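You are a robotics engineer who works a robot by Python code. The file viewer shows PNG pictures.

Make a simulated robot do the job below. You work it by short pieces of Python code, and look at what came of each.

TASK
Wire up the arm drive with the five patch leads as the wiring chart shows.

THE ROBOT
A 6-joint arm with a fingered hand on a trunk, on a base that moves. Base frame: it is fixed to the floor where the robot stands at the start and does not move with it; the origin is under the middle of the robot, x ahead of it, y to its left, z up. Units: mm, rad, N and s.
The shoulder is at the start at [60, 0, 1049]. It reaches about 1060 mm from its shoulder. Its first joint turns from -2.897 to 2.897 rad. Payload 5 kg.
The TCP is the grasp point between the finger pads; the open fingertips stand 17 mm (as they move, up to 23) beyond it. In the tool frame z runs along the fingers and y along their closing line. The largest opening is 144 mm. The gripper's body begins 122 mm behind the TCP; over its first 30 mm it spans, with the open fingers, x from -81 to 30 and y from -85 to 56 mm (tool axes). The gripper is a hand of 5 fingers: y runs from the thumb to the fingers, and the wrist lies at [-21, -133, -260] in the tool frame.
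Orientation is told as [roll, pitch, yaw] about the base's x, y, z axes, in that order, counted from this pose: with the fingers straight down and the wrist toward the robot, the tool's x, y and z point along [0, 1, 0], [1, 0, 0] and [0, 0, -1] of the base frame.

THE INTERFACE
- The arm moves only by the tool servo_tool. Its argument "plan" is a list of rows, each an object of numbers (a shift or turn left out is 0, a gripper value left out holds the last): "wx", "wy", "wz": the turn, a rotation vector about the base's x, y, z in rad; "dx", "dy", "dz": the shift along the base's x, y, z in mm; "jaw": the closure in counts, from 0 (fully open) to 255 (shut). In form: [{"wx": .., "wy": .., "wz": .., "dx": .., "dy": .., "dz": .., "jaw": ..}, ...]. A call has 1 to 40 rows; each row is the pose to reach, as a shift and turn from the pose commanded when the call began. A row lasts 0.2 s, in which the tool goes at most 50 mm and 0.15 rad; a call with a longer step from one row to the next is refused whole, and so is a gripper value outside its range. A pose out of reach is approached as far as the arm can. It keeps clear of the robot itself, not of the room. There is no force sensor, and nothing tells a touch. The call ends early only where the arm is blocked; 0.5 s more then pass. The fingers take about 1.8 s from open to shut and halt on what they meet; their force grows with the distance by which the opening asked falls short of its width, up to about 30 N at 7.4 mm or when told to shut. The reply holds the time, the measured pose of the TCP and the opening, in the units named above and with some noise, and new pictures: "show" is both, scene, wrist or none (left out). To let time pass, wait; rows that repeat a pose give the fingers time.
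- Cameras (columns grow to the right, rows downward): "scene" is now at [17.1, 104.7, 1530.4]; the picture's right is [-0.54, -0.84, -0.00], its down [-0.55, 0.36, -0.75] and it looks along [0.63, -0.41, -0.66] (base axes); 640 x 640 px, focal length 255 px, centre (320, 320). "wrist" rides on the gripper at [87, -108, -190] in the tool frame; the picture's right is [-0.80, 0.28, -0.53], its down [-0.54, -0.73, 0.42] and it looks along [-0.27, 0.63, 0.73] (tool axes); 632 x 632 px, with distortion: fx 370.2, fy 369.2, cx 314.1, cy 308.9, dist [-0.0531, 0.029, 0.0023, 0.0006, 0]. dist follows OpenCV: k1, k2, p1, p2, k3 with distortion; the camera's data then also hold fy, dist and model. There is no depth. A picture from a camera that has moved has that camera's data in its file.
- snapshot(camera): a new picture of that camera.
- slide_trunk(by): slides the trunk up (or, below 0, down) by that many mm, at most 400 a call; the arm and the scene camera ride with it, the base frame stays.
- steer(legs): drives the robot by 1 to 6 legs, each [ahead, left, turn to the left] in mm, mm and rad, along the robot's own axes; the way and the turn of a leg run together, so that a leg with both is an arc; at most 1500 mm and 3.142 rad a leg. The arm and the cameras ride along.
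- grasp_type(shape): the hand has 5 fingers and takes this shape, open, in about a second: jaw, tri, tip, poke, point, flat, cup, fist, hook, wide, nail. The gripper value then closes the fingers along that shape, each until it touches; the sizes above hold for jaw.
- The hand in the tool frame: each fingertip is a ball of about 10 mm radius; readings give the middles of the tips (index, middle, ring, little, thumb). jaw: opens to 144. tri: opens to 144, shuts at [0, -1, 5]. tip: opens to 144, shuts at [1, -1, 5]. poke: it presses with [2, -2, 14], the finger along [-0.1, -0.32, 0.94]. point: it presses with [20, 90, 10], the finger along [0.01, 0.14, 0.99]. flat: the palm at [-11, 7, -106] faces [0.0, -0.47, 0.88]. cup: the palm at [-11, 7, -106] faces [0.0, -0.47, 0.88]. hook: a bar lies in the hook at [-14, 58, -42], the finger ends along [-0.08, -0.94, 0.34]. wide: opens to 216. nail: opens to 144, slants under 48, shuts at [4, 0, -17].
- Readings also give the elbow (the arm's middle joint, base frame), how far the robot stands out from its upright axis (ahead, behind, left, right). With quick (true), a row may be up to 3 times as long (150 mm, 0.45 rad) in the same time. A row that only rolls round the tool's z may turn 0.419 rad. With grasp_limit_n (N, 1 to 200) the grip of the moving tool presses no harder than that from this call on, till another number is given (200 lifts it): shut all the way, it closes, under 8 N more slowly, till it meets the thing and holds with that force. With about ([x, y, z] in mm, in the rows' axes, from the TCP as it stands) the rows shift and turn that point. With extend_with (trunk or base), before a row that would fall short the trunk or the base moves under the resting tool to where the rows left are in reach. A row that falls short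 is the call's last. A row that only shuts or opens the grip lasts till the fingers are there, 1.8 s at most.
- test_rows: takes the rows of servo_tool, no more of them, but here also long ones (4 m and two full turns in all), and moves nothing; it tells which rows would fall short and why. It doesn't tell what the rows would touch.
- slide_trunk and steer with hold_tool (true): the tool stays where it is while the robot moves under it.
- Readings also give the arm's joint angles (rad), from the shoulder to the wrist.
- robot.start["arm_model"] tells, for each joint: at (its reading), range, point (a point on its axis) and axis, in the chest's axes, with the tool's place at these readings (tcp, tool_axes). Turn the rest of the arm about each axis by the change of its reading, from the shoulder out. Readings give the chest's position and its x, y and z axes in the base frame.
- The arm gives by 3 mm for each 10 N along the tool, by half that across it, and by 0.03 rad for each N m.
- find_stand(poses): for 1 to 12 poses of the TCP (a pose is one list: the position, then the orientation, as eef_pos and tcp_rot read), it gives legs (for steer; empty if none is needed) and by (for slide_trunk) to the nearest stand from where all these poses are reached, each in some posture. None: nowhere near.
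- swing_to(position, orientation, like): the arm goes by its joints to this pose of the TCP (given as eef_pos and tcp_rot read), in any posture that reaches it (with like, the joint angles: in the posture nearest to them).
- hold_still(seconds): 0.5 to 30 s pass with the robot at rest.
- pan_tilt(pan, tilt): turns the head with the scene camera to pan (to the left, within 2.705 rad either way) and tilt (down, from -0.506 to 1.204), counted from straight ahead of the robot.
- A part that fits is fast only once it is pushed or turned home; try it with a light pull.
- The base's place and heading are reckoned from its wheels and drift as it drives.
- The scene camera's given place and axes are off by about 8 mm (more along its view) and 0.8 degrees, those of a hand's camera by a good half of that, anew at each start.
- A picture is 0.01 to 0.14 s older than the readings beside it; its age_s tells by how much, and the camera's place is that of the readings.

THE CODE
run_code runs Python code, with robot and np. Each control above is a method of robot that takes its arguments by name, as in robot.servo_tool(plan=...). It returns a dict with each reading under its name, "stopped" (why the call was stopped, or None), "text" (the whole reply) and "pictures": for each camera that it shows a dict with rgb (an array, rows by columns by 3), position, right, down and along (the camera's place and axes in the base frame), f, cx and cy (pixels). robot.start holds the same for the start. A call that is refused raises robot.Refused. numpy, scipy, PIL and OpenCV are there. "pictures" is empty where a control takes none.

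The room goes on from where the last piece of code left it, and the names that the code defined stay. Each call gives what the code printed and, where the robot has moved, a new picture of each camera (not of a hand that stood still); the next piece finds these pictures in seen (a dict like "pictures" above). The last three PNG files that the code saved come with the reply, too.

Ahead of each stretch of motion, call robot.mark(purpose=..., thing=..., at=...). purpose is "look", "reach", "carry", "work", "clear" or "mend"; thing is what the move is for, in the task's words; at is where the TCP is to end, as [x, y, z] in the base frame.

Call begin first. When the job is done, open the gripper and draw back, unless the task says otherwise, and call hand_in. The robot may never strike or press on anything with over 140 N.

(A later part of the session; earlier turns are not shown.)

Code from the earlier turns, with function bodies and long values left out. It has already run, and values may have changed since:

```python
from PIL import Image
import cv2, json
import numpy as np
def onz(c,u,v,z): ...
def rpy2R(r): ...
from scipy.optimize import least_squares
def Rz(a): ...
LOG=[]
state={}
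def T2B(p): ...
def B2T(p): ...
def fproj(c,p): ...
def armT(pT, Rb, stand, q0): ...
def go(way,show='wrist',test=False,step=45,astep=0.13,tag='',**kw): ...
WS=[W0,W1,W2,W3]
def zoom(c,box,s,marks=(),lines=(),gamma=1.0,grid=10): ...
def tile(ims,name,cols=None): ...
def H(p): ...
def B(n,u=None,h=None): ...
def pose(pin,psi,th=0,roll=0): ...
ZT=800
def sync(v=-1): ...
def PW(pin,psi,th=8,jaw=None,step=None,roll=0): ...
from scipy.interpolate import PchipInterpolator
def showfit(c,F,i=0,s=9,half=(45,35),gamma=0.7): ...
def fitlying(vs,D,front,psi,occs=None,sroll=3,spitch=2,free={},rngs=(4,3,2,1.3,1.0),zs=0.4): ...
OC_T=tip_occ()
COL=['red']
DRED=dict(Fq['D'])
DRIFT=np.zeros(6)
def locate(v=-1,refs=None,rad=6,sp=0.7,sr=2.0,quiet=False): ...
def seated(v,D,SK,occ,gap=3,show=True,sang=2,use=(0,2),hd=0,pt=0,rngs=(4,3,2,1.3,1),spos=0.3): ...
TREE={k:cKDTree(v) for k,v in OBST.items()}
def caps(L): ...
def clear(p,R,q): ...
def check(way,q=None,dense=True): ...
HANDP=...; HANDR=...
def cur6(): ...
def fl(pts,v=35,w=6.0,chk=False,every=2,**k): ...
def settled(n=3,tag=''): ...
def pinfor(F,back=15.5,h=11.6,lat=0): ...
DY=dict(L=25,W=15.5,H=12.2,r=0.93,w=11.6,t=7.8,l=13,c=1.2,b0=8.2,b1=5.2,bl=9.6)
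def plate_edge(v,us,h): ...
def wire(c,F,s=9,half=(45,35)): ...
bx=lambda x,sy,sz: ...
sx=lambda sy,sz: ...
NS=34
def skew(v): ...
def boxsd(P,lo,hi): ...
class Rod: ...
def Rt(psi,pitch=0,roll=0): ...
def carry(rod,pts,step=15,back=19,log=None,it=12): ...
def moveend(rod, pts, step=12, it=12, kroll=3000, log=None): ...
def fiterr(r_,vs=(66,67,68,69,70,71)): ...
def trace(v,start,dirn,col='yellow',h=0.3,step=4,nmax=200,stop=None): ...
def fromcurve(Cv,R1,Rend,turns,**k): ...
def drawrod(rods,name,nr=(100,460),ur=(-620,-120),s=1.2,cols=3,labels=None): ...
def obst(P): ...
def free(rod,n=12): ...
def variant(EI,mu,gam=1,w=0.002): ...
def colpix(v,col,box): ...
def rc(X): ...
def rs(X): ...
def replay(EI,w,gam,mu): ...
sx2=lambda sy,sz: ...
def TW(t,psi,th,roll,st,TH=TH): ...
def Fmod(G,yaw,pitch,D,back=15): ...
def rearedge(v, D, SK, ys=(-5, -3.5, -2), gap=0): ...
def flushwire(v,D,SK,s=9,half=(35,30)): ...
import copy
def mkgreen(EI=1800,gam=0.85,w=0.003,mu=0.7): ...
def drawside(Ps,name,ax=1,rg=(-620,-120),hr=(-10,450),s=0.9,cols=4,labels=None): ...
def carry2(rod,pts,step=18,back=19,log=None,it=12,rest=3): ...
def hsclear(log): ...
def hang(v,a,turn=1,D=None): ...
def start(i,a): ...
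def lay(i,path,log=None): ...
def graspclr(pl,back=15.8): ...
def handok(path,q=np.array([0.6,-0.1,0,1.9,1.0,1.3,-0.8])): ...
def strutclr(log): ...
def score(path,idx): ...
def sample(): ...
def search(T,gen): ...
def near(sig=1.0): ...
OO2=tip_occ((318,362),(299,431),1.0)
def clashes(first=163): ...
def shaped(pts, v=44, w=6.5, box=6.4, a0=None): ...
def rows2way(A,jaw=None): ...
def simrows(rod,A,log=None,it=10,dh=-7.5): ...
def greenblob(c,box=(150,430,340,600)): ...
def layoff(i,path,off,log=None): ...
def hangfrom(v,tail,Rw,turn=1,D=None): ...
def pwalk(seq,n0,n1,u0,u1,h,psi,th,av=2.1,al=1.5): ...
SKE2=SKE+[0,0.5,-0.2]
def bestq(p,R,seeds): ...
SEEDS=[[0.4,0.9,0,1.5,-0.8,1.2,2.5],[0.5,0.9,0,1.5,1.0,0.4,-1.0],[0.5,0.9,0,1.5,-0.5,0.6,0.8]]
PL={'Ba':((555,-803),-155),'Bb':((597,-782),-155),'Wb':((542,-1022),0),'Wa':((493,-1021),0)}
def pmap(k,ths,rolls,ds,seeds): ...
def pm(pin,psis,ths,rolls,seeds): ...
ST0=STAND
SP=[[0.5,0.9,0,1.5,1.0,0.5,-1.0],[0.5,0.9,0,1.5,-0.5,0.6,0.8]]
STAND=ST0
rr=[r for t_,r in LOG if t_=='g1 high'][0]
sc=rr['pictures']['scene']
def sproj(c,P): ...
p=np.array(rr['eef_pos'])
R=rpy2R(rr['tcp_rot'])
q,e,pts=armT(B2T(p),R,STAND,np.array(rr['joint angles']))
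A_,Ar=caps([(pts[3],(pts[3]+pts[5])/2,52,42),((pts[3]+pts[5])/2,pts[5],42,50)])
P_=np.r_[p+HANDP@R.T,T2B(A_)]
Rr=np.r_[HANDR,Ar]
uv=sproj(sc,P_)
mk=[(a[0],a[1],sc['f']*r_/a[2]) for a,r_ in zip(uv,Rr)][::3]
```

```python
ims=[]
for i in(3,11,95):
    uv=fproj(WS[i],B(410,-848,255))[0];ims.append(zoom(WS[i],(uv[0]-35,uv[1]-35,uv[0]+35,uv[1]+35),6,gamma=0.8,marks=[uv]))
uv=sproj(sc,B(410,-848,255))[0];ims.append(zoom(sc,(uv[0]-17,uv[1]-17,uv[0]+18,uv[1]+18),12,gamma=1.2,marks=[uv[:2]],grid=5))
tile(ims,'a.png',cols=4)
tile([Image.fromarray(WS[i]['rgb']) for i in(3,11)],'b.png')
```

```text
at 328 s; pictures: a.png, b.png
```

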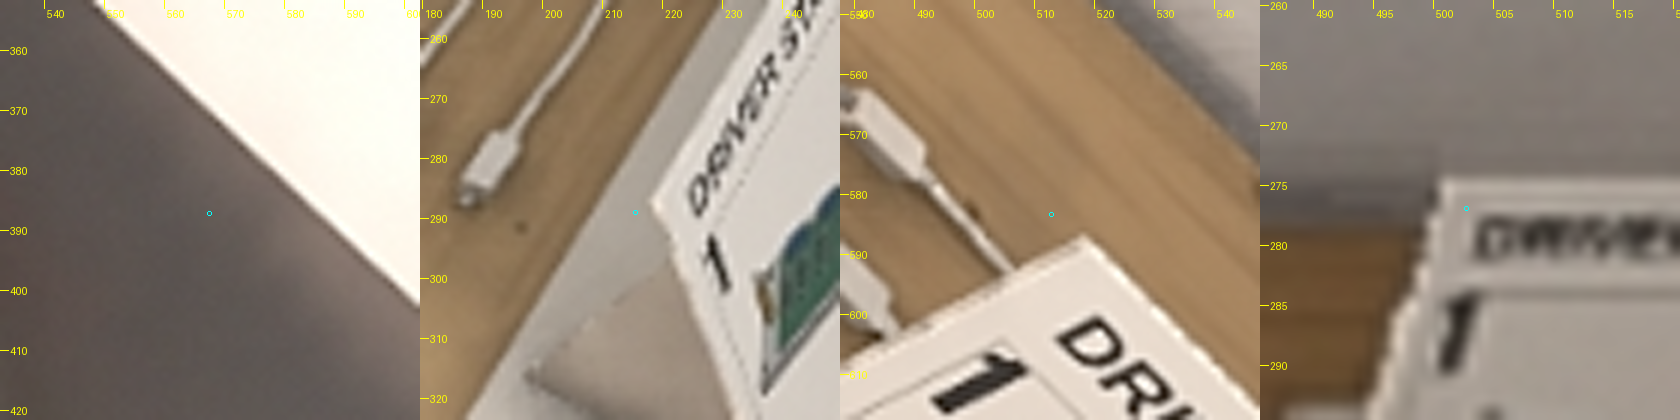

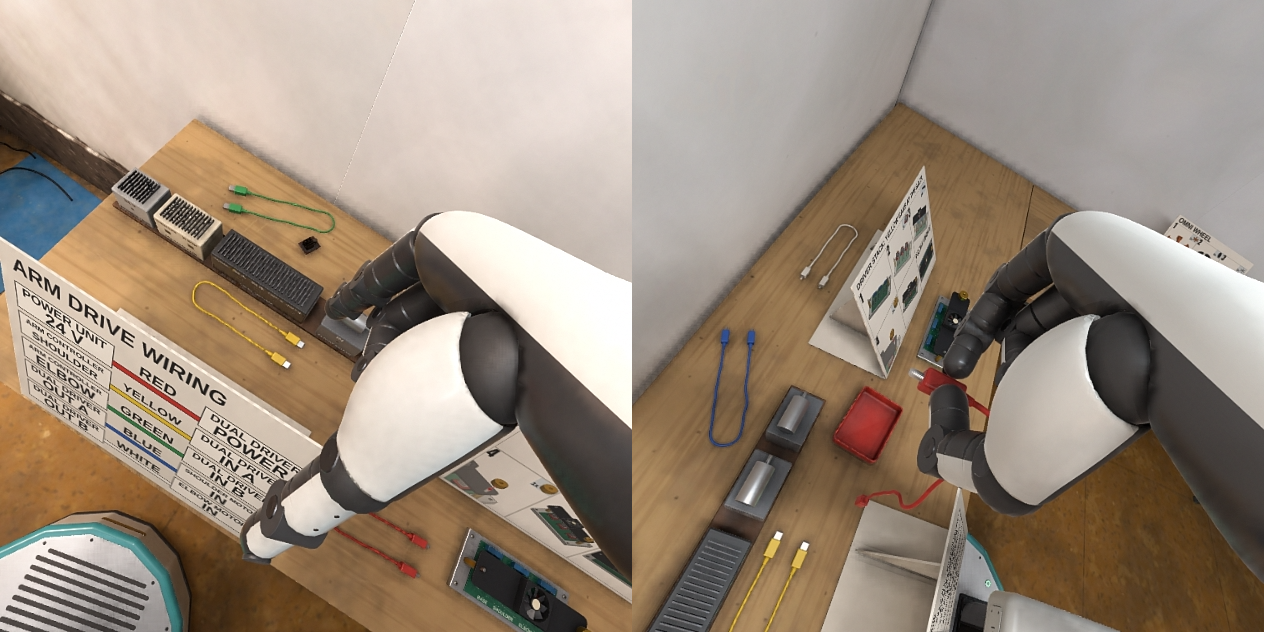

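```python
def tri(obs,x0):
    s=least_squares(lambda x:np.concatenate([fproj(WS[i],B(x))[0]-uv for i,uv in obs]),x0);print(s.x.round(1),s.fun.round(1));return s.x
tri([(11,(218,287.5)),(95,(518.3,586.8))],[410,-848,255])
# seam: dark pixels along a vertical line
def seampts(i,a,b,n=12):
    g=cv2.GaussianBlur(WS[i]['rgb'].astype(np.float32).mean(2),(0,0),0.8);out=[]
    for t in np.linspace(0.05,0.95,n):
        x,y=np.array(a)*(1-t)+np.array(b)*t;y=int(round(y));xs=np.arange(int(x)-7,int(x)+8);pr=g[y,xs]-np.median(g[y,xs]);out.append((xs[np.abs(pr).argmax()],y))
    return np.array(out,float)
S=[(3,seampts(3,(413,0),(337,205))),(95,seampts(95,(568,0),(318,300)))]
def res(x):
    out=[]
    for i,uv in S:
        L=fproj(WS[i],np.array([B(x[0],x[1],h) for h in np.linspace(0,700,200)]));out+=list(uv[:,0]-np.interp(uv[:,1],L[::-1,1],L[::-1,0]))
    return out
s=least_squares(res,[655,-400],loss='soft_l1');print(s.x,np.round(s.fun,1));print(H(WS[3]['position']),H(WS[95]['position']))
Ls=sproj(sc,np.array([B(s.x[0],s.x[1],h) for h in(0,400,800)]));print(Ls.round())
for i,uv in((11,(270,105)),(92,(221,156)),(95,(180,217))): print(H(onz(WS[i],*uv,ZT-1.7)).round())
```

```text
[ 406.6 -848.   263.7] [ 0.5 -0.4 -0.3 -0.2]
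[ 652.387 -391.64 ] [ 2.5  1.3  2.   0.8 -1.8 -2.  -1.3 -1.5  0.9 -1.4  0.4 -3.8 -2.8 -2.8
  0.5  2.5  0.7  0.7 -0.1 -0.1 -0.  -0.1  0.  -0. ]
[ 125.759 -506.598  692.879] [ 144.088 -441.82   683.682]
[[ 349.  279. 1169.]
 [ 360.  193.  844.]
 [ 385.   -1.  519.]]
[  627. -1976.    -2.]
[649.  -7.  -2.]
[646.  -8.  -2.]
at 328 s; pictures: none, as the robot has not moved
```

```python
from scipy.spatial import cKDTree
d=TREE['card'].data.copy();d[:,2]*=264/255;d[:,0]-=3*d[:,2]/264;TREE['card']=cKDTree(d)
d=TREE['wall'].data.copy();d[:,0]=651;TREE['wall']=cKDTree(d)
COL[0]='blue'
FBa=fitlying([100,95,11],DRED,(561,-816),-155,free={'L':2,'W':0.7,'H':0.7})
FBb=fitlying([100,11],DRED,(603,-795),-155)
tile([showfit(WS[v],FBa,i,s=8,half=(25,25)) for i,v in enumerate((100,95,11))],'a.png')
bp=pinfor(FBa,17,12.2);print(bp)
pm(bp,(5,12,18,25),(-18,-14,-10),(0,4),SP)
pm((345,-418,47),(80,85,90),(-14,-12,-10,-8),(0,),[[0.4,0.6,0,2.0,1.1,1.0,-2.4]])
print(bestq(*pose((320,-418,47),90,-10,0),[[0.4,0.6,0,2.0,1.1,1.0,-2.4]]))
```

```text
front [ 556.79 -812.06    4.54] psi -153.9 pitch up 0.6 roll -1.5 cost 24/74 {'L': 26.79, 'W': 11.56, 'H': 12.49}
front [ 599.66 -790.63    4.45] psi -155.2 pitch up 1.0 roll -2.4 cost 22/61 {}
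[ 549.318 -796.789   12.2  ]
 roll  0 th -18    5:  44wa( 8) q6 0.2 |   12:  32ca(11) q6 0.3 |   18:  17ca(11) q6 0.4 |   25:  -1ca(11) q6 0.6
 roll  0 th -14    5:  31ca(11) q6 0.3 |   12:  15ca(11) q6 0.4 |   18:   0ca(11) q6 0.5 |   25: -16ca(11) q6 0.7
 roll  0 th -10    5:  14ca(11) q6 0.4 |   12:  -2ca(11) q6 0.5 |   18: -15ca(11) q6 0.6 |   25: -27ca(11) q6 0.8
 roll  4 th -18    5:  36wa( 8) q6 0.3 |   12:  33wa( 8) q6 0.3 |   18:  28ca(11) q6 0.4 |   25:  12ca(11) q6 0.5
 roll  4 th -14    5:  35wa( 8) q6 0.4 |   12:  25ca(11) q6 0.4 |   18:  13ca(11) q6 0.5 |   25:   0ca(11) q6 0.6
 roll  4 th -10    5:  24ca(11) q6 0.5 |   12:  11ca(11) q6 0.6 |   18:   1ca(11) q6 0.7 |   25:  -7ca(11) q6 0.8
 roll  0 th -14   80:   1un( 3)!3      |   85:   3un( 3)!5      |   90:   3un( 0)!7     
 roll  0 th -12   80:   1un( 3) q6 0.9 |   85:   3un( 3) q6 0.9 |   90:   3un( 0) q6 1.0
 roll  0 th -10   80:   1un( 3) q6 0.9 |   85:   3un( 3) q6 0.9 |   90:   3un( 0) q6 1.0
 roll  0 th  -8   80:   1un( 3) q6 0.9 |   85:   3un( 3) q6 1.0 |   90:   3un( 0) q6 1.0
(array([ 0.305,  0.574,  0.   ,  2.075,  0.72 ,  0.976, -2.997]), np.float64(1.8815615216236155e-13), {'chart': (np.float64(37.82679145449519), 12), 'units': (np.float64(27.69962291230835), 0), 'wall': (np.float64(269.00575435068527), 8), 'tray': (np.float64(192.16370656666692), 2), 'card': (np.float64(269.4026011139557), 11), 'stack': (np.float64(410.33747162587713), 12)}, np.float64(27.69962291230835))
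at 328 s; pictures: a.png
```

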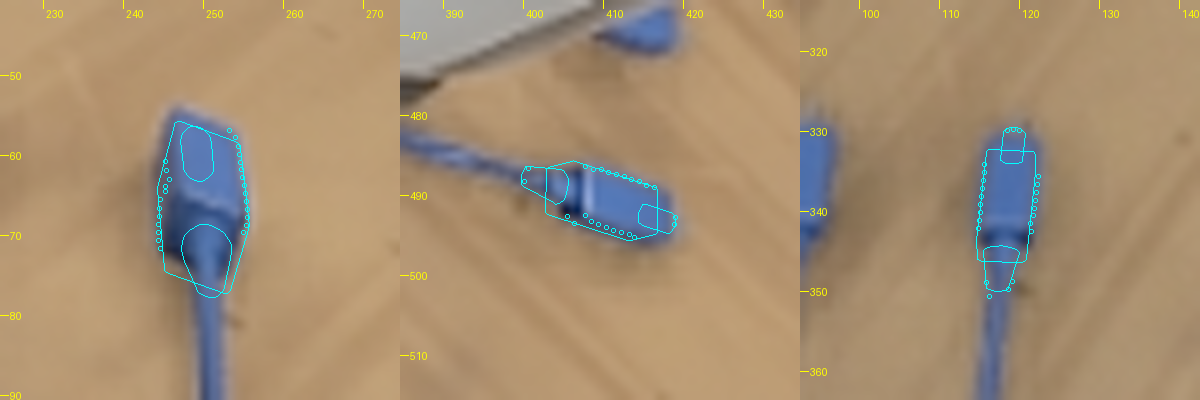

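```python
for u in(-418,-679):
  for th in(-14,-8):
    for roll in(-15,0,15):
        row=[]
        for ps in(80,90,97):
            q,e,o,m_=bestq(*pose((325,u,47),ps,th,roll),[[0.4,0.6,0,2.0,0.8,1.0,-2.7]]);kk=min(o,key=lambda z:o[z][0]);row.append('%d: q7 %.2f q4 %.2f e%.0f %s %.0f(%d)'%(ps,q[6],q[3],e,kk[:2],m_,o[kk][1]))
        print(u,th,roll,' | '.join(row))
```

```text
-418 -14 -15 80: q7 -3.00 q4 2.02 e34 ch 16(12) | 90: q7 -3.00 q4 1.92 e38 un 22(0) | 97: q7 -3.00 q4 1.86 e43 un 19(0)
-418 -14 0 80: q7 -3.00 q4 2.17 e7 ch 11(12) | 90: q7 -3.00 q4 2.09 e10 un 23(0) | 97: q7 -3.00 q4 2.03 e14 un 20(0)
-418 -14 15 80: q7 -2.69 q4 2.23 e0 un 20(3) | 90: q7 -2.79 q4 2.20 e0 un 23(6) | 97: q7 -2.86 q4 2.17 e0 un 22(0)
-418 -8 -15 80: q7 -3.00 q4 1.98 e18 un 22(3) | 90: q7 -3.00 q4 1.88 e22 un 22(0) | 97: q7 -3.00 q4 1.81 e26 un 18(1)
-418 -8 0 80: q7 -2.88 q4 2.11 e0 un 21(3) | 90: q7 -2.93 q4 2.03 e0 un 23(0) | 97: q7 -2.98 q4 1.98 e0 un 20(0)
-418 -8 15 80: q7 -2.45 q4 2.14 e0 un 16(6) | 90: q7 -2.57 q4 2.10 e0 un 17(6) | 97: q7 -2.66 q4 2.08 e0 un 20(6)
-679 -14 -15 80: q7 -3.00 q4 1.50 e44 tr 7(0) | 90: q7 -3.00 q4 1.43 e59 tr 9(0) | 97: q7 -3.00 q4 1.39 e71 un 9(6)
-679 -14 0 80: q7 -3.00 q4 1.70 e15 un 6(6) | 90: q7 -3.00 q4 1.62 e29 un 7(6) | 97: q7 -3.00 q4 1.58 e40 un 8(6)
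-679 -14 15 80: q7 -2.89 q4 1.89 e0 un -1(6) | 90: q7 -3.00 q4 1.84 e1 un 1(6) | 97: q7 -3.00 q4 1.80 e11 un 4(6)
-679 -8 -15 80: q7 -3.00 q4 1.43 e29 un 3(6) | 90: q7 -3.00 q4 1.36 e45 un 3(6) | 97: q7 -3.00 q4 1.32 e57 ca -1(11)
-679 -8 0 80: q7 -2.99 q4 1.63 e0 un -0(6) | 90: q7 -3.00 q4 1.55 e14 un 1(6) | 97: q7 -3.00 q4 1.51 e25 un 1(6)
-679 -8 15 80: q7 -2.73 q4 1.79 e0 un -8(6) | 90: q7 -2.87 q4 1.75 e0 un -6(6) | 97: q7 -2.96 q4 1.73 e0 un -3(6)
at 328 s; pictures: none, as the robot has not moved
```

```python
sync(111)
c6=cur6();print(c6)
bp=np.array([551.5,-801.5,12.2])
ptsB=[(345,-232,108,-90,8,0),(375,-290,150,-76,6,8),(440,-450,175,-45,0,18),(505,-640,165,-12,-8,16),(545,-770,105,8,-15,8),(bp[0],bp[1],52,13,-15,4)]
st_=(state['pc'].copy(),state['Rc'].copy());state['pc'],state['Rc']=pose((341,-225,76),-91,8)
fl(ptsB,v=42,w=7,chk=True,every=1)
state['pc'],state['Rc']=st_
```

```text
[np.float64(343.05470782476164), np.float64(-224.54604452818856), np.float64(46.31387030373696), np.float64(-91.00191193476164), np.float64(7.426350901218783), np.float64(-0.15902605440152576)]
20 rows
0 [ 342. -227.   90.] [-0.65  0.63  0.    1.82 -1.02  1.33  2.33] err 0 {'units': '17(3)'}
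1 [ 347. -235.  113.] [-0.63  0.57  0.    1.84 -1.03  1.34  2.27] err 0 {'units': '33(3)'}
2 [ 358. -257.  135.] [-0.56  0.47  0.    1.92 -1.02  1.23  2.17] err 0 {}
3 [ 373. -286.  149.] [-0.45  0.39  0.    1.98 -0.97  1.08  2.  ] err 0 {}
4 [ 386. -315.  157.] [-0.34  0.35  0.    1.99 -0.91  0.97  1.81] err 0 {}
5 [ 400. -346.  164.] [-0.23  0.34  0.    1.98 -0.82  0.88  1.56] err 0 {}
6 [ 413. -380.  170.] [-0.13  0.35  0.    1.93 -0.71  0.84  1.28] err 0 {}
7 [ 427. -416.  174.] [-0.03  0.38  0.    1.87 -0.62  0.82  1.01] err 0 {}
8 [ 440. -451.  175.] [ 0.04  0.42  0.    1.8  -0.56  0.82  0.77] err 0 {}
9 [ 454. -488.  175.] [ 0.11  0.47  0.    1.73 -0.52  0.81  0.56] err 0 {}
10 [ 467. -527.  173.] [ 0.17  0.52  0.    1.65 -0.48  0.8   0.35] err 0 {}
11 [ 481. -566.  171.] [ 0.22  0.57  0.    1.58 -0.44  0.79  0.14] err 0 {}
12 [ 494. -606.  168.] [ 0.28  0.62  0.    1.5  -0.39  0.78 -0.06] err 0 {}
13 [ 506. -644.  165.] [ 0.32  0.68  0.    1.42 -0.34  0.77 -0.25] err 0 {}
14 [ 519. -683.  155.] [ 0.37  0.73  0.    1.36 -0.28  0.72 -0.43] err 0 {}
15 [ 531. -722.  138.] [ 0.42  0.79  0.    1.33 -0.18  0.63 -0.63] err 0 {'wall': '40(8)'}
16 [ 541. -756.  117.] [ 0.47  0.85  0.    1.29  0.    0.54 -0.88] err 0 {'wall': '32(8)'}
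17 [ 548. -782.   90.] [ 0.53  0.92  0.    1.25  0.24  0.51 -1.19] err 0 {'wall': '29(8)'}
18 [ 551. -796.   64.] [ 0.56  0.98  0.    1.21  0.42  0.49 -1.41] err 0 {'wall': '29(8)'}
19 [ 552. -801.   52.] [ 0.57  1.01  0.    1.2   0.5   0.49 -1.51] err 0 {'wall': '29(8)', 'card': '35(11)'}
at 328 s; pictures: none, as the robot has not moved
```

```python
state['jaw']=None
robot.mark(purpose='clear',thing='second plug of the green lead',at=[float(x) for x in pose((343,-225,76),-91,8)[0]])
way=[PW((c6[0]+1.5,c6[1],c6[2]),c6[3],7.5,210,50),PW((c6[0]+1.5,c6[1],c6[2]),c6[3],7.5,210,50),PW((c6[0]+1,c6[1],c6[2]+3),c6[3],7.5,210,50),PW((343.5,-225,61),c6[3],8,210,50),PW((343,-225,76),-91,8,210,50)]
go(way,tag='g2 open',show='wrist');settled();locate(refs=[56,104,111]);sync()
COL[0]='green';Fs=seated(-1,DY,SKE2,OO2,gap=0.7,sang=2,use=(0,2),spos=0.6);COL[0]='blue'
assert Fs['gap']<1.4
robot.mark(purpose='reach',thing='first plug of the blue lead',at=[float(x) for x in pose(bp,13,-15,4)[0]])
fl([x+(203,) for x in ptsB],v=42,w=7,tag='b1 pre');settled();locate(refs=[100,95],rad=10,sp=1.5,sr=4);sync()
zoom(WS[-1],(200,320,380,480),5,gamma=0.7).save('b.png')
```

```text
t 329.0 T [ 338.  -226.3   81.5] err [-3.3  0.3  0.7] [6. 1. 2.] w 26.2 q [-0.651, 0.654, 0.0, 1.815, -1.007, 1.306, 2.342]
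W 112
settled after 1 d 0.0027
locate 112 specks 14 obs 116 med 0.4 dp [-0.549  0.04   0.279 -1.74   0.792  0.431] sd [0.113 0.139 0.286 0.55  0.69  0.318]
pin [ 339.72 -224.82   76.79] psi -90.96 th 7.85 roll -0.31
front [ 358.7  -226.24   39.74] gap 0.90 +- 0.31 heading 0.0 pitch 0.1 roll 1.5 n 46 cost 2
in tool: axis at x=1 [ 1.    0.54 42.42] back 13.9 ypr [-1.   7.8  1.2]
t 334.3 T [ 552.8 -801.7   56.7] err [-0.1 -0.8 -0.3] [-5.  1.  2.] w 28.4 q [0.564, 1.004, 0.0, 1.199, 0.485, 0.483, -1.489]
W 113
settled after 1 d 0.0028
locate 113 specks 3 obs 11 med 1.11 dp [-0.193  1.029 -0.002 -0.377  0.898 -0.94 ] sd [0.561 0.175 0.704 1.771 3.78  1.407]
pin [ 550.93 -800.48   52.5 ] psi 11.85 th -15.24 roll -3.98
at 334 s; pictures: scene, wrist, a.png, b.png
```

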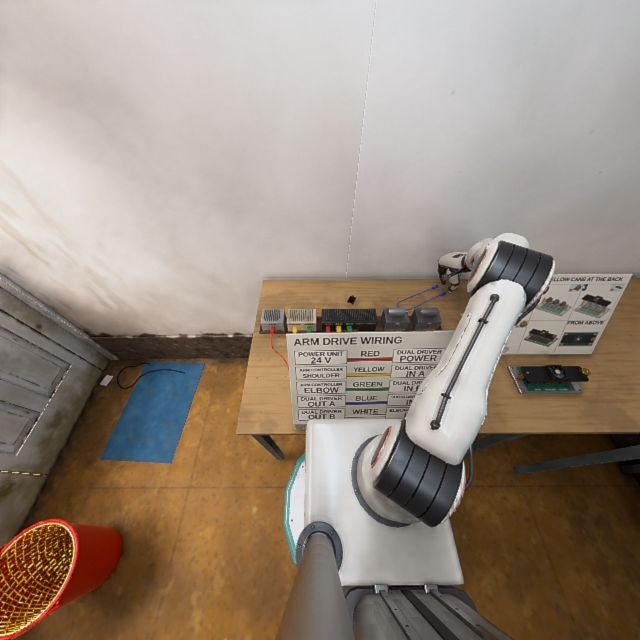

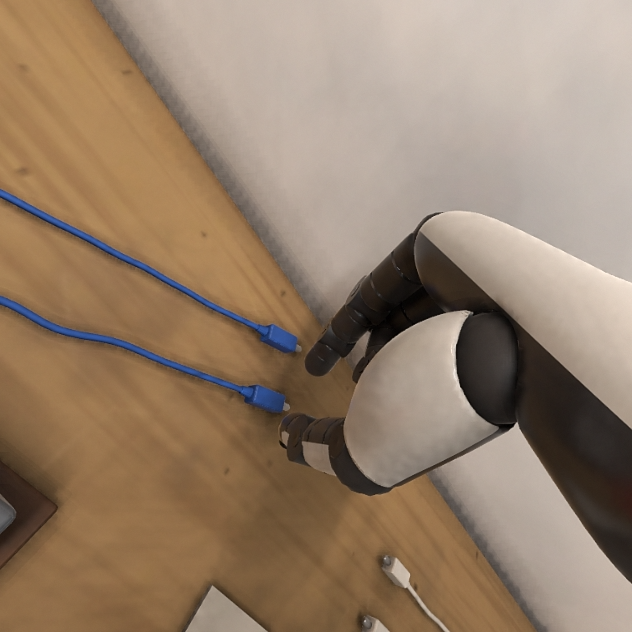

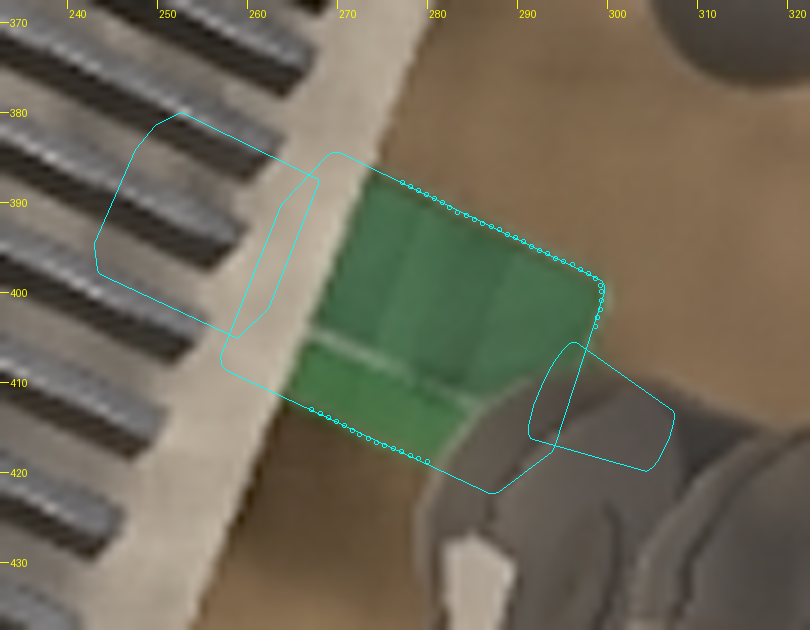

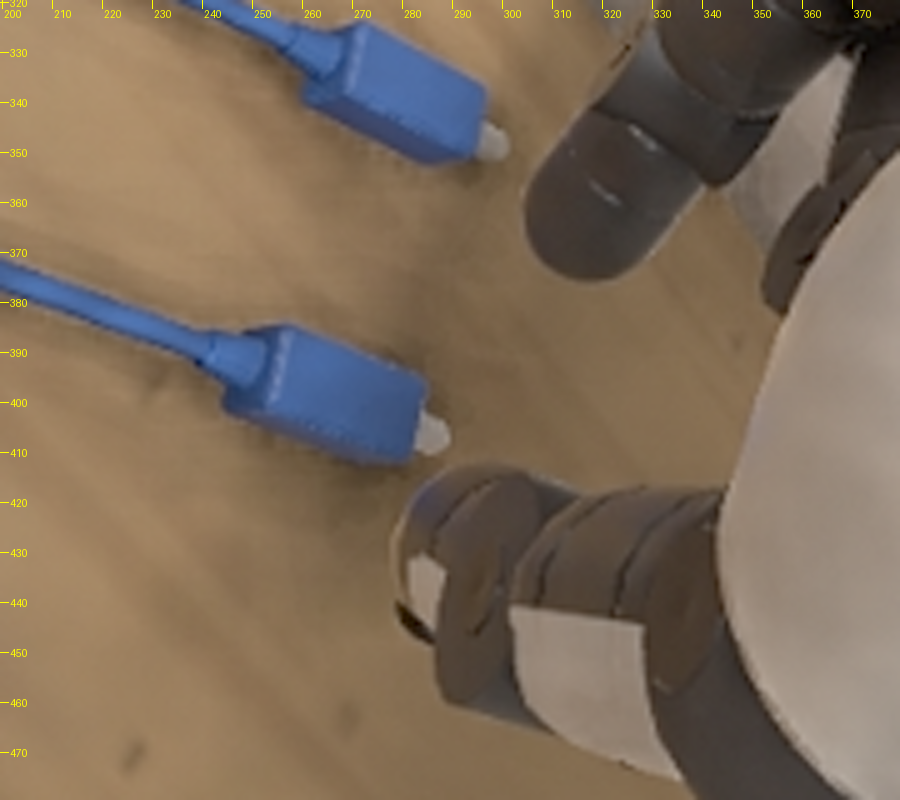

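```python
FBa=fitlying([113],DRED,(559,-817),-155,rngs=(5,4,3,2,1.3,1.0))
FBa2=fitlying([113,100],DRED,FBa['front'][:2],FBa['psi'],free={'L':2,'W':0.7,'H':0.7,'l':2,'d':0.6,'bl':1.5})
FBb=fitlying([113],DRED,(602,-795),-155,rngs=(5,4,3,2,1.3,1.0))
tile([showfit(WS[113],FBa,0,s=8),showfit(WS[113],FBa2,0,s=8)],'a.png')
bp=pinfor(FBa,16.5,12.2);print(bp)
pm(bp,(12,15,18),(-18,-16,-14),(3,5),[state['r']['joint angles']])
```

```text
front [ 558.93 -816.5     4.44] psi -153.0 pitch up -1.4 roll 5.1 cost 27/105 {}
front [ 558.55 -816.01    4.34] psi -154.2 pitch up 0.7 roll 0.3 cost 32/138 {'L': 27.14, 'W': 11.92, 'H': 12.01, 'l': 9.22, 'd': 5.15, 'bl': 8.32}
front [ 601.69 -795.27    4.42] psi -153.2 pitch up -1.3 roll 4.4 cost 29/100 {}
[ 551.447 -801.796   12.2  ]
 roll  3 th -18   12:  33wa( 8) q6 0.3 |   15:  27ca(11) q6 0.4 |   18:  20ca(11) q6 0.4
 roll  3 th -16   12:  26ca(11) q6 0.4 |   15:  19ca(11) q6 0.4 |   18:  13ca(11) q6 0.5
 roll  3 th -14   12:  18ca(11) q6 0.5 |   15:  12ca(11) q6 0.5 |   18:   6ca(11) q6 0.5
 roll  5 th -18   12:  29wa( 8) q6 0.4 |   15:  28wa( 8) q6 0.4 |   18:  27ca(11) q6 0.4
 roll  5 th -16   12:  28wa( 8) q6 0.4 |   15:  26ca(11) q6 0.5 |   18:  20ca(11) q6 0.5
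 roll  5 th -14   12:  25ca(11) q6 0.5 |   15:  19ca(11) q6 0.5 |   18:  14ca(11) q6 0.6
at 334 s; pictures: a.png
```

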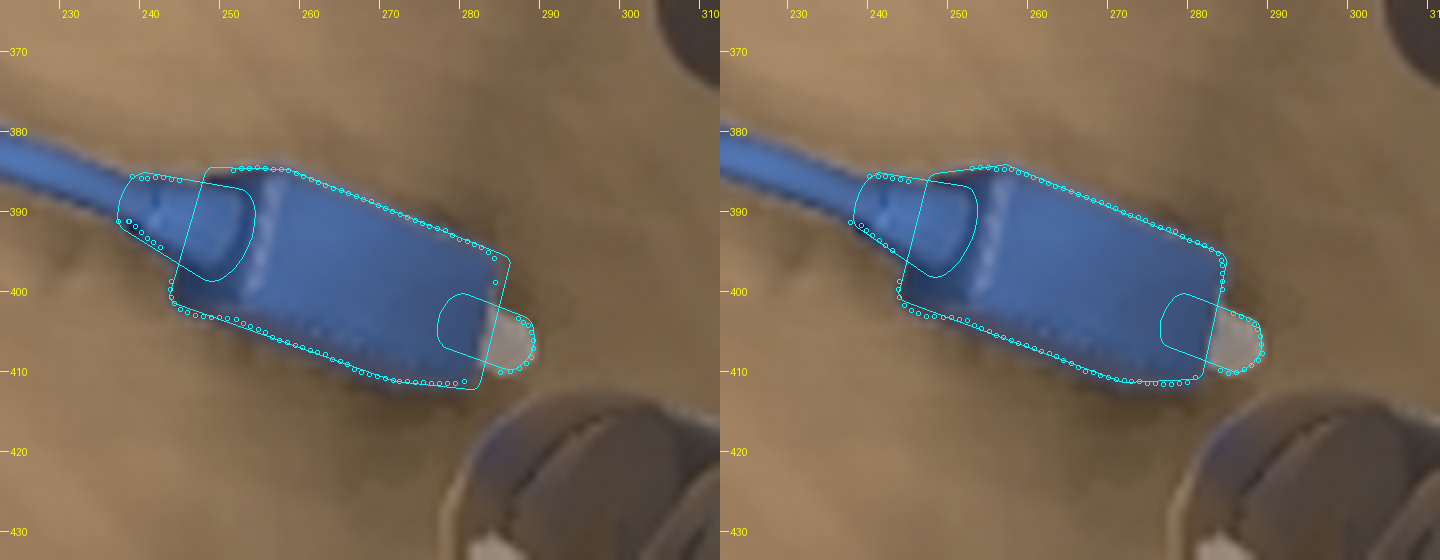

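```python
DB=dict(DRED);DB.update(L=27.4,W=12.0,H=12.0,l=9.1,bl=8.6)
pn=pinfor(FBa2,16.6,12.4,0.3);print(pn);ps,th_,ro=15.5,-17,4
way=[PW(pn+[0,0,z],ps,th_,None,50,ro) for z in(30,15,4,0,0,0)]+[PW(pn,ps,th_,255,50,ro)]*2
check(way[:4])
go(way,tag='b1 close',grasp_limit_n=22);settled();locate(refs=[113]);sync()
print(state['r']['fingertips'])
c=WS[-1]
Fl=fitlying([len(WS)-1],DB,FBa2['front'][:2],-158,occs=[OC_T],sroll=5,rngs=(5,4,3,2,1.3,1.0));tile([showfit(c,Fl,0,s=8),wire(c,Fl,s=8)],'a.png')
```

```text
[ 551.065 -801.191   12.4  ]
[ 551. -801.   42.] [ 0.57  1.01  0.    1.22  0.57  0.45 -1.62] err 0 {'wall': '29(8)', 'card': '33(11)'}
[ 551. -801.   27.] [ 0.57  1.04  0.    1.21  0.61  0.44 -1.64] err 0 {'wall': '30(8)', 'card': '29(11)'}
[ 551. -801.   16.] [ 0.57  1.06  0.    1.2   0.63  0.43 -1.66] err 0 {'wall': '30(8)', 'card': '27(11)'}
[ 551. -801.   12.] [ 0.57  1.07  0.    1.2   0.64  0.42 -1.67] err 0 {'wall': '30(8)', 'card': '26(11)'}
t 337.5 T [ 552.6 -801.5   20.2] err [ 0.1 -1.2  2.8] [ 1. -1.  1.] w 7.1 q [0.565, 1.068, 0.0, 1.19, 0.62, 0.429, -1.649]
W 114
settled after 1 d 0.0023
locate 114 specks 4 obs 22 med 0.69 dp [ 0.176  0.931 -0.287 -2.577 -0.867 -1.054] sd [0.159 0.125 0.203 0.76  1.762 0.611]
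pin [ 551.49 -801.58   15.15] psi 14.28 th -16.89 roll -3.76
[[1.2, 12.4, 6.7], [-11.8, -5.4, -77.4], [-35.1, -9.8, -88.0], [-51.1, -10.3, -96.4], [0.9, -14.1, 3.0]]
front [ 559.12 -815.07    4.25] psi -153.7 pitch up -0.9 roll 3.3 cost 7/46 {}
at 338 s; pictures: scene, wrist, a.png
```

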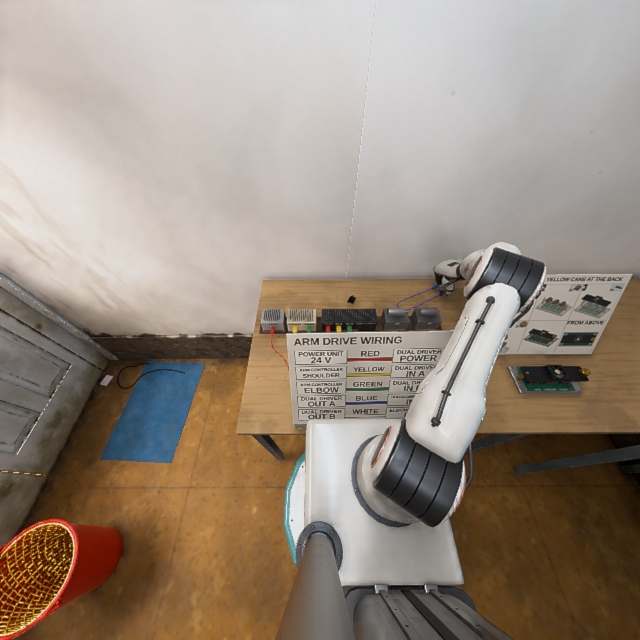

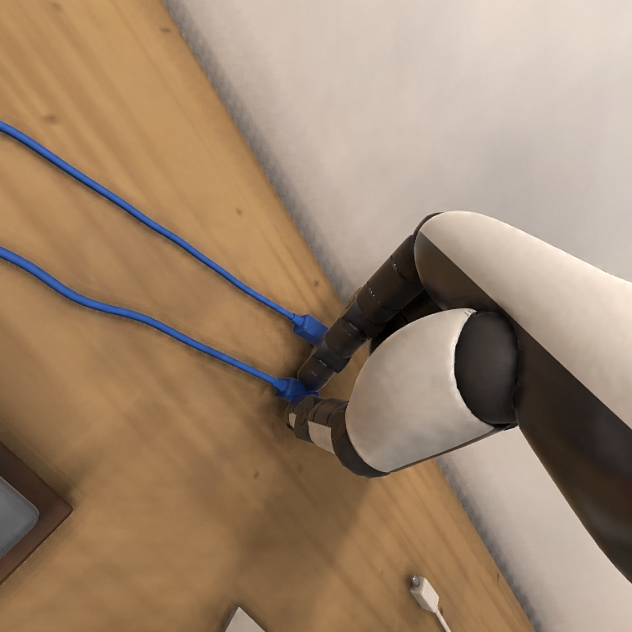

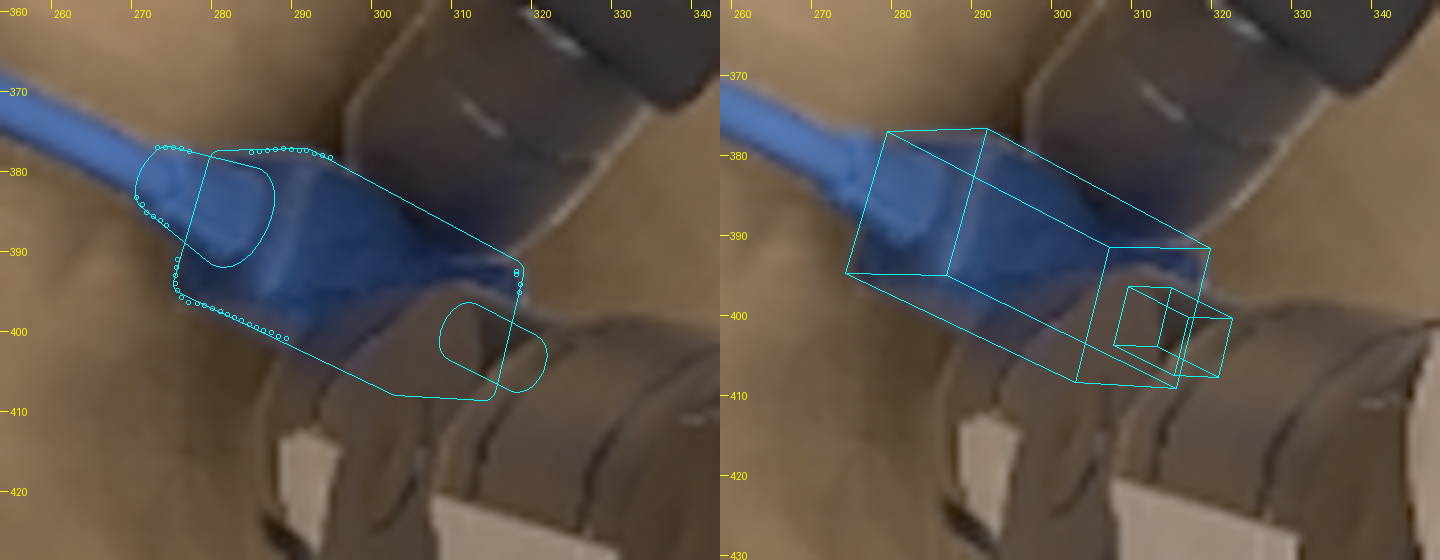

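```python
state['jaw']=None
pn=pinfor(Fl,16.8,15.15,0.3);print(pn,cur6())
way=[PW(pn,ps,th_,213,50,3.5),PW(pn-[0,0,1.5],ps,th_,213,50,2.8),PW(pn-[0,0,2.8],ps,th_,213,50,2.5),PW(pn-[0,0,2.8],ps,th_,213,50,2.5),PW(pn-[0,0,2.8],ps,th_,213,50,2.5)]+[PW(pn-[0,0,2.8],ps,th_,255,50,2.5)]*2
check(way[:3])
go(way,tag='b1 close2',grasp_limit_n=22);settled();locate(refs=[113,114]);sync()
print(state['r']['fingertips'])
c=WS[-1]
Fl=fitlying([len(WS)-1],DB,Fl['front'][:2],-156,occs=[OC_T],sroll=5,rngs=(5,4,3,2,1.3,1.0));tile([showfit(c,Fl,0,s=8),wire(c,Fl,s=8)],'a.png')
Rt_=c['tR'].T@Fl['R'];pt_=c['tR'].T@(Fl['p']-c['tp']);s_=(pt_[0]-1)/Rt_[0,0];print('axis at x=1',(pt_-s_*Rt_[:,0]).round(2),'back %.1f'%s_,Rt_.round(2))
```

```text
[ 551.419 -800.137   15.15 ] [np.float64(551.4936837845914), np.float64(-801.5781863878536), np.float64(15.152446116111832), np.float64(15.42481119089473), np.float64(-16.891653381626533), np.float64(3.9261726985552468)]
[ 551. -800.   15.] [ 0.57  1.06  0.    1.21  0.67  0.42 -1.7 ] err 0 {'wall': '30(8)', 'card': '26(11)'}
[ 551. -800.   14.] [ 0.58  1.06  0.    1.22  0.72  0.42 -1.75] err 0 {'wall': '31(8)', 'card': '23(11)'}
[ 551. -800.   12.] [ 0.58  1.06  0.    1.22  0.75  0.42 -1.78] err 0 {'wall': '32(8)', 'card': '22(11)'}
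t 340.3 T [ 554.4 -800.8   20.1] err [ 1.6 -1.8  2.7] [ -4. -12.   3.] w 9.1 q [0.572, 1.061, 0.0, 1.22, 0.775, 0.412, -1.801]
W 115
settled after 1 d 0.0060
locate 115 specks 4 obs 41 med 0.52 dp [ 0.197  0.694  0.051 -2.219 -1.48  -0.96 ] sd [0.118 0.113 0.168 0.7   1.509 0.514]
pin [ 552.96 -800.18   13.91] psi 14.81 th -17.13 roll -1.72
[[1.0, 15.7, 6.3], [-11.5, -3.6, -76.6], [-35.7, -9.3, -89.6], [-52.6, -10.2, -96.9], [0.6, -12.5, 3.6]]
front [ 561.64 -813.18    4.29] psi -159.9 pitch up -0.8 roll -2.1 cost 6/41 {}
axis at x=1 [ 1.    3.24 14.75] back 12.0 [[-0.95  0.09 -0.31]
 [ 0.09  1.    0.01]
 [ 0.3  -0.02 -0.95]]
at 340 s; pictures: scene, wrist, a.png
```

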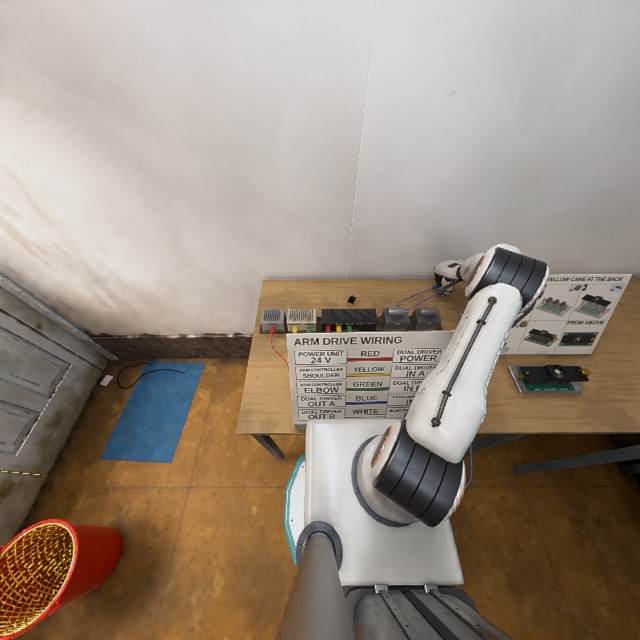

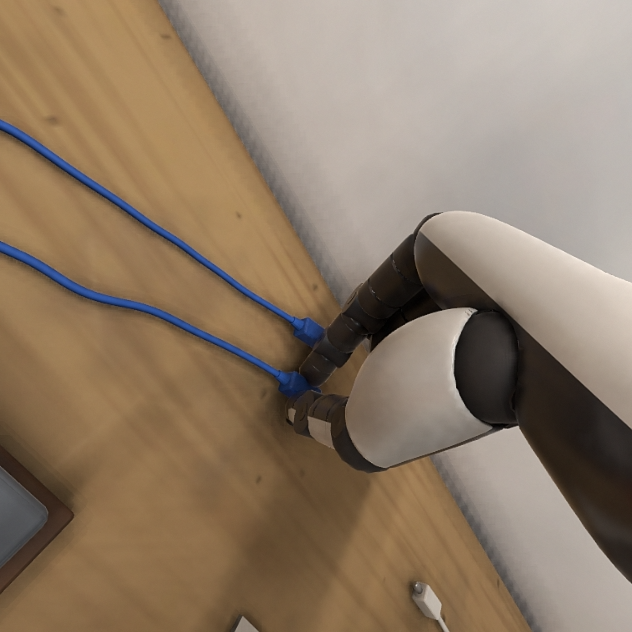

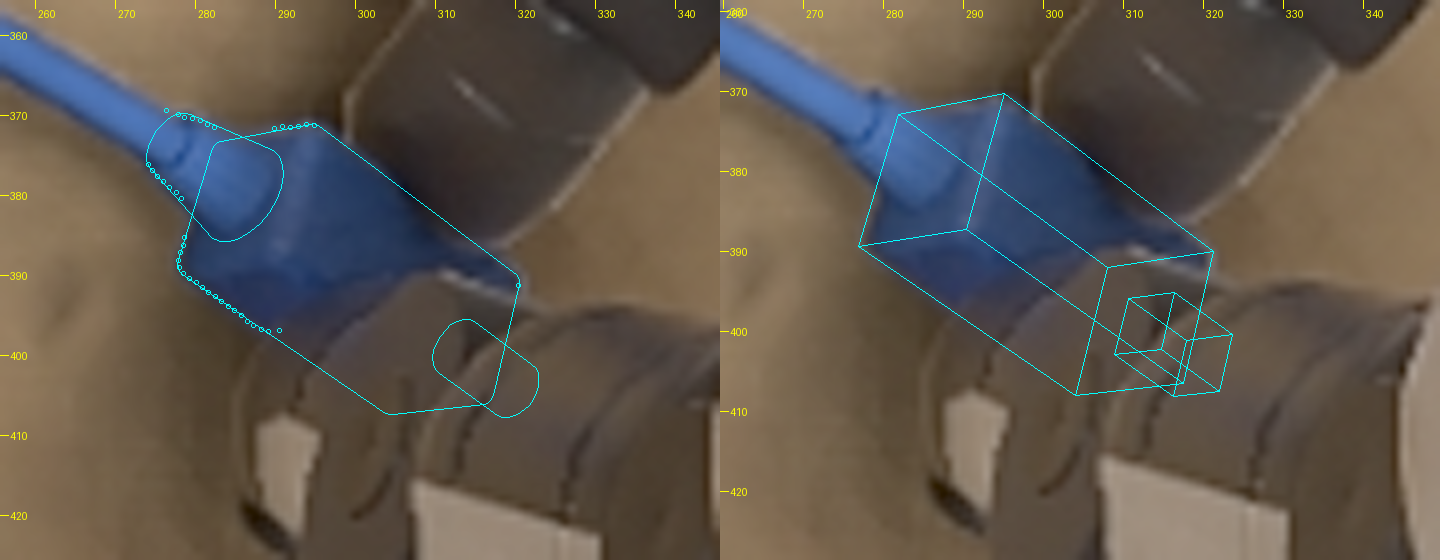

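```python
VB=[(1900,0.85,0.003,0.5),(1900,0.85,0.003,0.95),(1600,1.1,0.002,0.8),(2400,0.7,0.0045,0.65)]
def mkblue(v):
    R=Rt(-156);f=np.array([560,-815,4.6]);rod=Rod(f-37.7*R[:,0],R,-1,*v[:3],DRED,v[3]);rod.solve(20,fric=False);rod.solve(10);return rod
print(mkblue(VB[0]).plug())
HB=[hang(v,(270,-500,700,0),turn=-1,D=DRED) for v in VB]
print((HB[0].plug()[:3]-[270,-500,700]).round(),HB[0].P[:,2].min()-700)
def startg(HH,i,a,back=22.5):
    r_=copy.deepcopy(HH[i]);R=Rt(a[3]);r_.R=Rz(np.radians(a[3]))@r_.R;r_.hold(np.array(a[:3],float)-back*R[:,0],R);r_.anch=None;r_.solve(3);return r_
def layg(HH,i,path,end,off=(0,0),log=None):
    a=np.array(path[0],float)+[off[0],off[1],0,0];r_=startg(HH,i,a)
    return carry2(r_,[tuple(a+[0,0,-25,0])]+list(path[1:])+end,log=log,step=22,it=10,back=22.5)
ENDB=[(312,-418.3,41,-90),(345,-418.3,40,-90)]
QR=np.array([0.4,0.0,0,1.8,0.5,1.0,-2.0])
def handrev(path,q=QR,th=-16,roll=12):
    pts=np.array(path,float);ss=np.r_[0,np.cumsum(np.linalg.norm(np.diff(pts[:,:3],axis=0),axis=1))];f=PchipInterpolator(ss,pts);m=99;q6=9;q4=0;em=0;q7=0
    for k,a in enumerate(f(np.linspace(0,ss[-1],16))):
        for _ in range(3 if k==0 else 1): q,e,o=clear(*pose(a[:3]+[0,0,9],a[3]+175,th,roll),q)
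        m=min(m,o['chart'][0],o['card'][0]);q6=min(q6,q[5]);q4=max(q4,q[3]);em=max(em,e);q7=min(q7,q[6])
    return m,q6,q4,em,q7
cb={'a':[(290,-560,450,-140),(270,-480,350,-130),(270,-420,240,-110),(295,-415,120,-95)],
    'b':[(320,-560,450,-120),(285,-470,360,-110),(275,-400,250,-95),(295,-410,120,-90)],
    'c':[(300,-600,450,-150),(275,-490,370,-140),(265,-400,260,-120),(290,-405,120,-100)]}
Ps=[];lab=[]
for k,p_ in cb.items():
    print(k,np.round(handrev(p_+ENDB[:1]),2))
    for i in range(4):
        r_=layg(HB,i,p_,ENDB);Ps.append(r_.P);lab.append(k+str(r_.plug()));print('  ',r_.plug(),round(graspclr(r_.plug())))
drawrod(Ps,'a.png',nr=(100,440),ur=(-700,-280),s=0.8,cols=4,labels=lab)
```

```text
[ 604.2 -795.3    4.5 -156.     0.5    0. ]
[  -7.  -61. -418.] -426.3548762883982
a [-21.29   0.58   2.39   0.    -2.95]
   [ 224.8 -477.     4.5 -197.4    0.5   -0.5] 56
   [ 221.5 -474.7    4.5 -191.     0.5   -0.8] 54
   [ 235.3 -484.1    4.6 -180.9    0.5  -87.6] 42
   [ 226.9 -476.1    4.5 -194.9    0.7   -0.8] 55
b [-20.98   0.58   2.35   0.    -2.95]
   [ 228.6 -498.1    4.5 -188.5    0.4   -0.3] 33
   [ 227.3 -493.8    4.5 -180.4    0.4   -0.4] 30
   [ 216.  -494.     4.4 -190.8    0.3   -0.4] 34
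   [ 230.  -493.     4.5 -188.6    0.6   -0.4] 38
c [-19.81   0.56   2.43   0.    -2.95]
   [ 244.2 -507.6    4.5 -177.6    0.4   -0.3] 26
   [ 246.  -507.6    4.5 -171.5    0.4   -0.3] 23
   [ 238.7 -507.4    4.5 -176.7    0.3   -0.2] 21
   [ 248.1 -508.     4.5 -175.2    0.6   -0.2] 27
at 340 s; pictures: a.png
```

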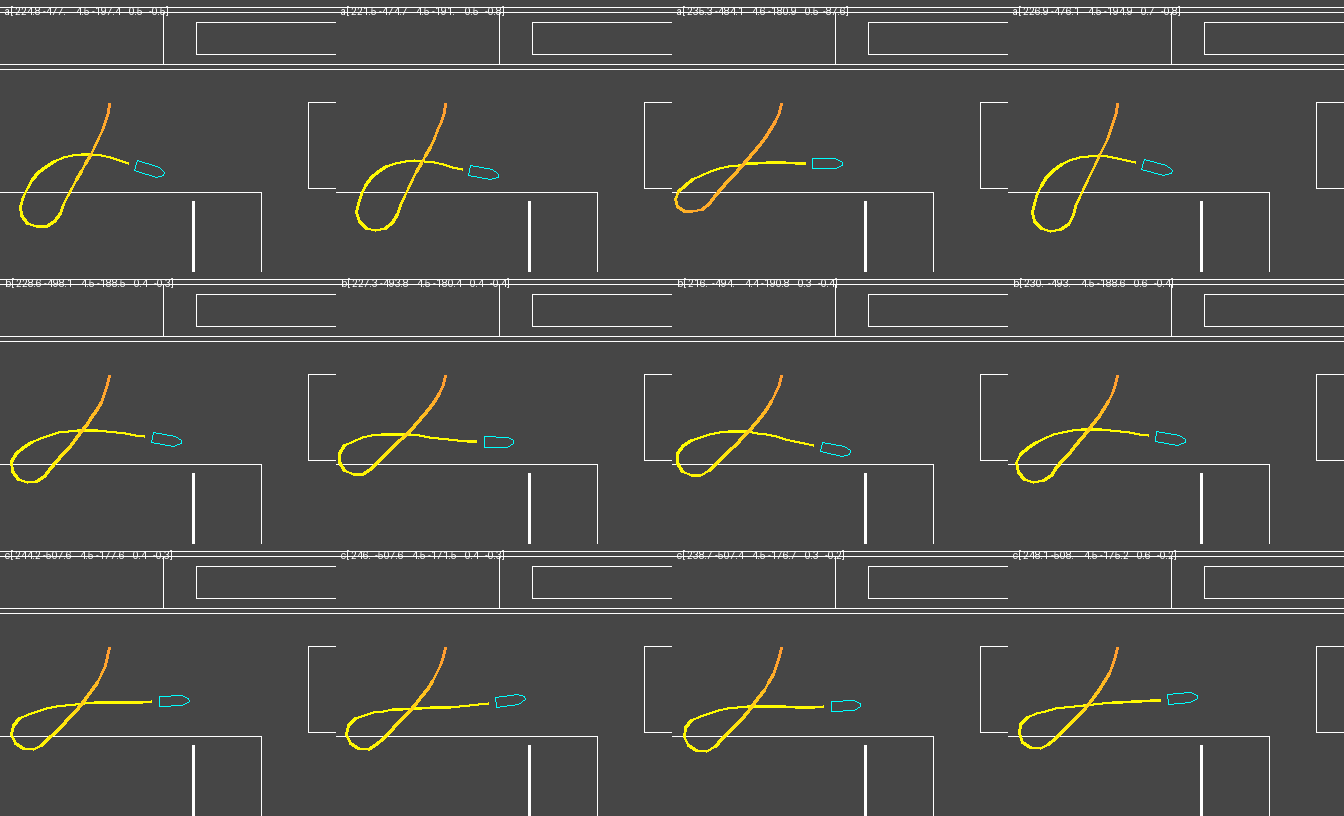

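```python
Ps=[];lab=[]
for i in range(4):
    r_=layg(HB,i,cb['c'],ENDB);pl=r_.plug();log=[]
    moveend(r_,[(pl[0]+2,pl[1],30,pl[3],pl[5]),(275,-570,75,-150,pl[5]),(305,-650,75,-110,pl[5]),(335,-679,45,-90,pl[5]),(359,-679,40,-90,pl[5])],log=log)
    Ps+=[log[len(log)//2][1],r_.P];lab+=['','f %s tq %.0f'%(r_.fe.round(1),r_.tq)];print(r_.fe.round(2),r_.tq,r_.P[:NS,2].max())
drawrod(Ps,'a.png',nr=(100,440),ur=(-760,-280),s=0.72,cols=4,labels=lab)
```

```text
[ 6.94 -0.67  1.49] 13.584159576225872 39.37447951424981
[ 7.15 -2.57  1.53] -13.966457749503585 39.26279450065134
[ 6.94 -0.7   1.38] 11.20902776999271 39.42926593057671
[ 7.17 -2.9   1.76] -14.438645361594778 39.11572453924941
at 340 s; pictures: a.png
```

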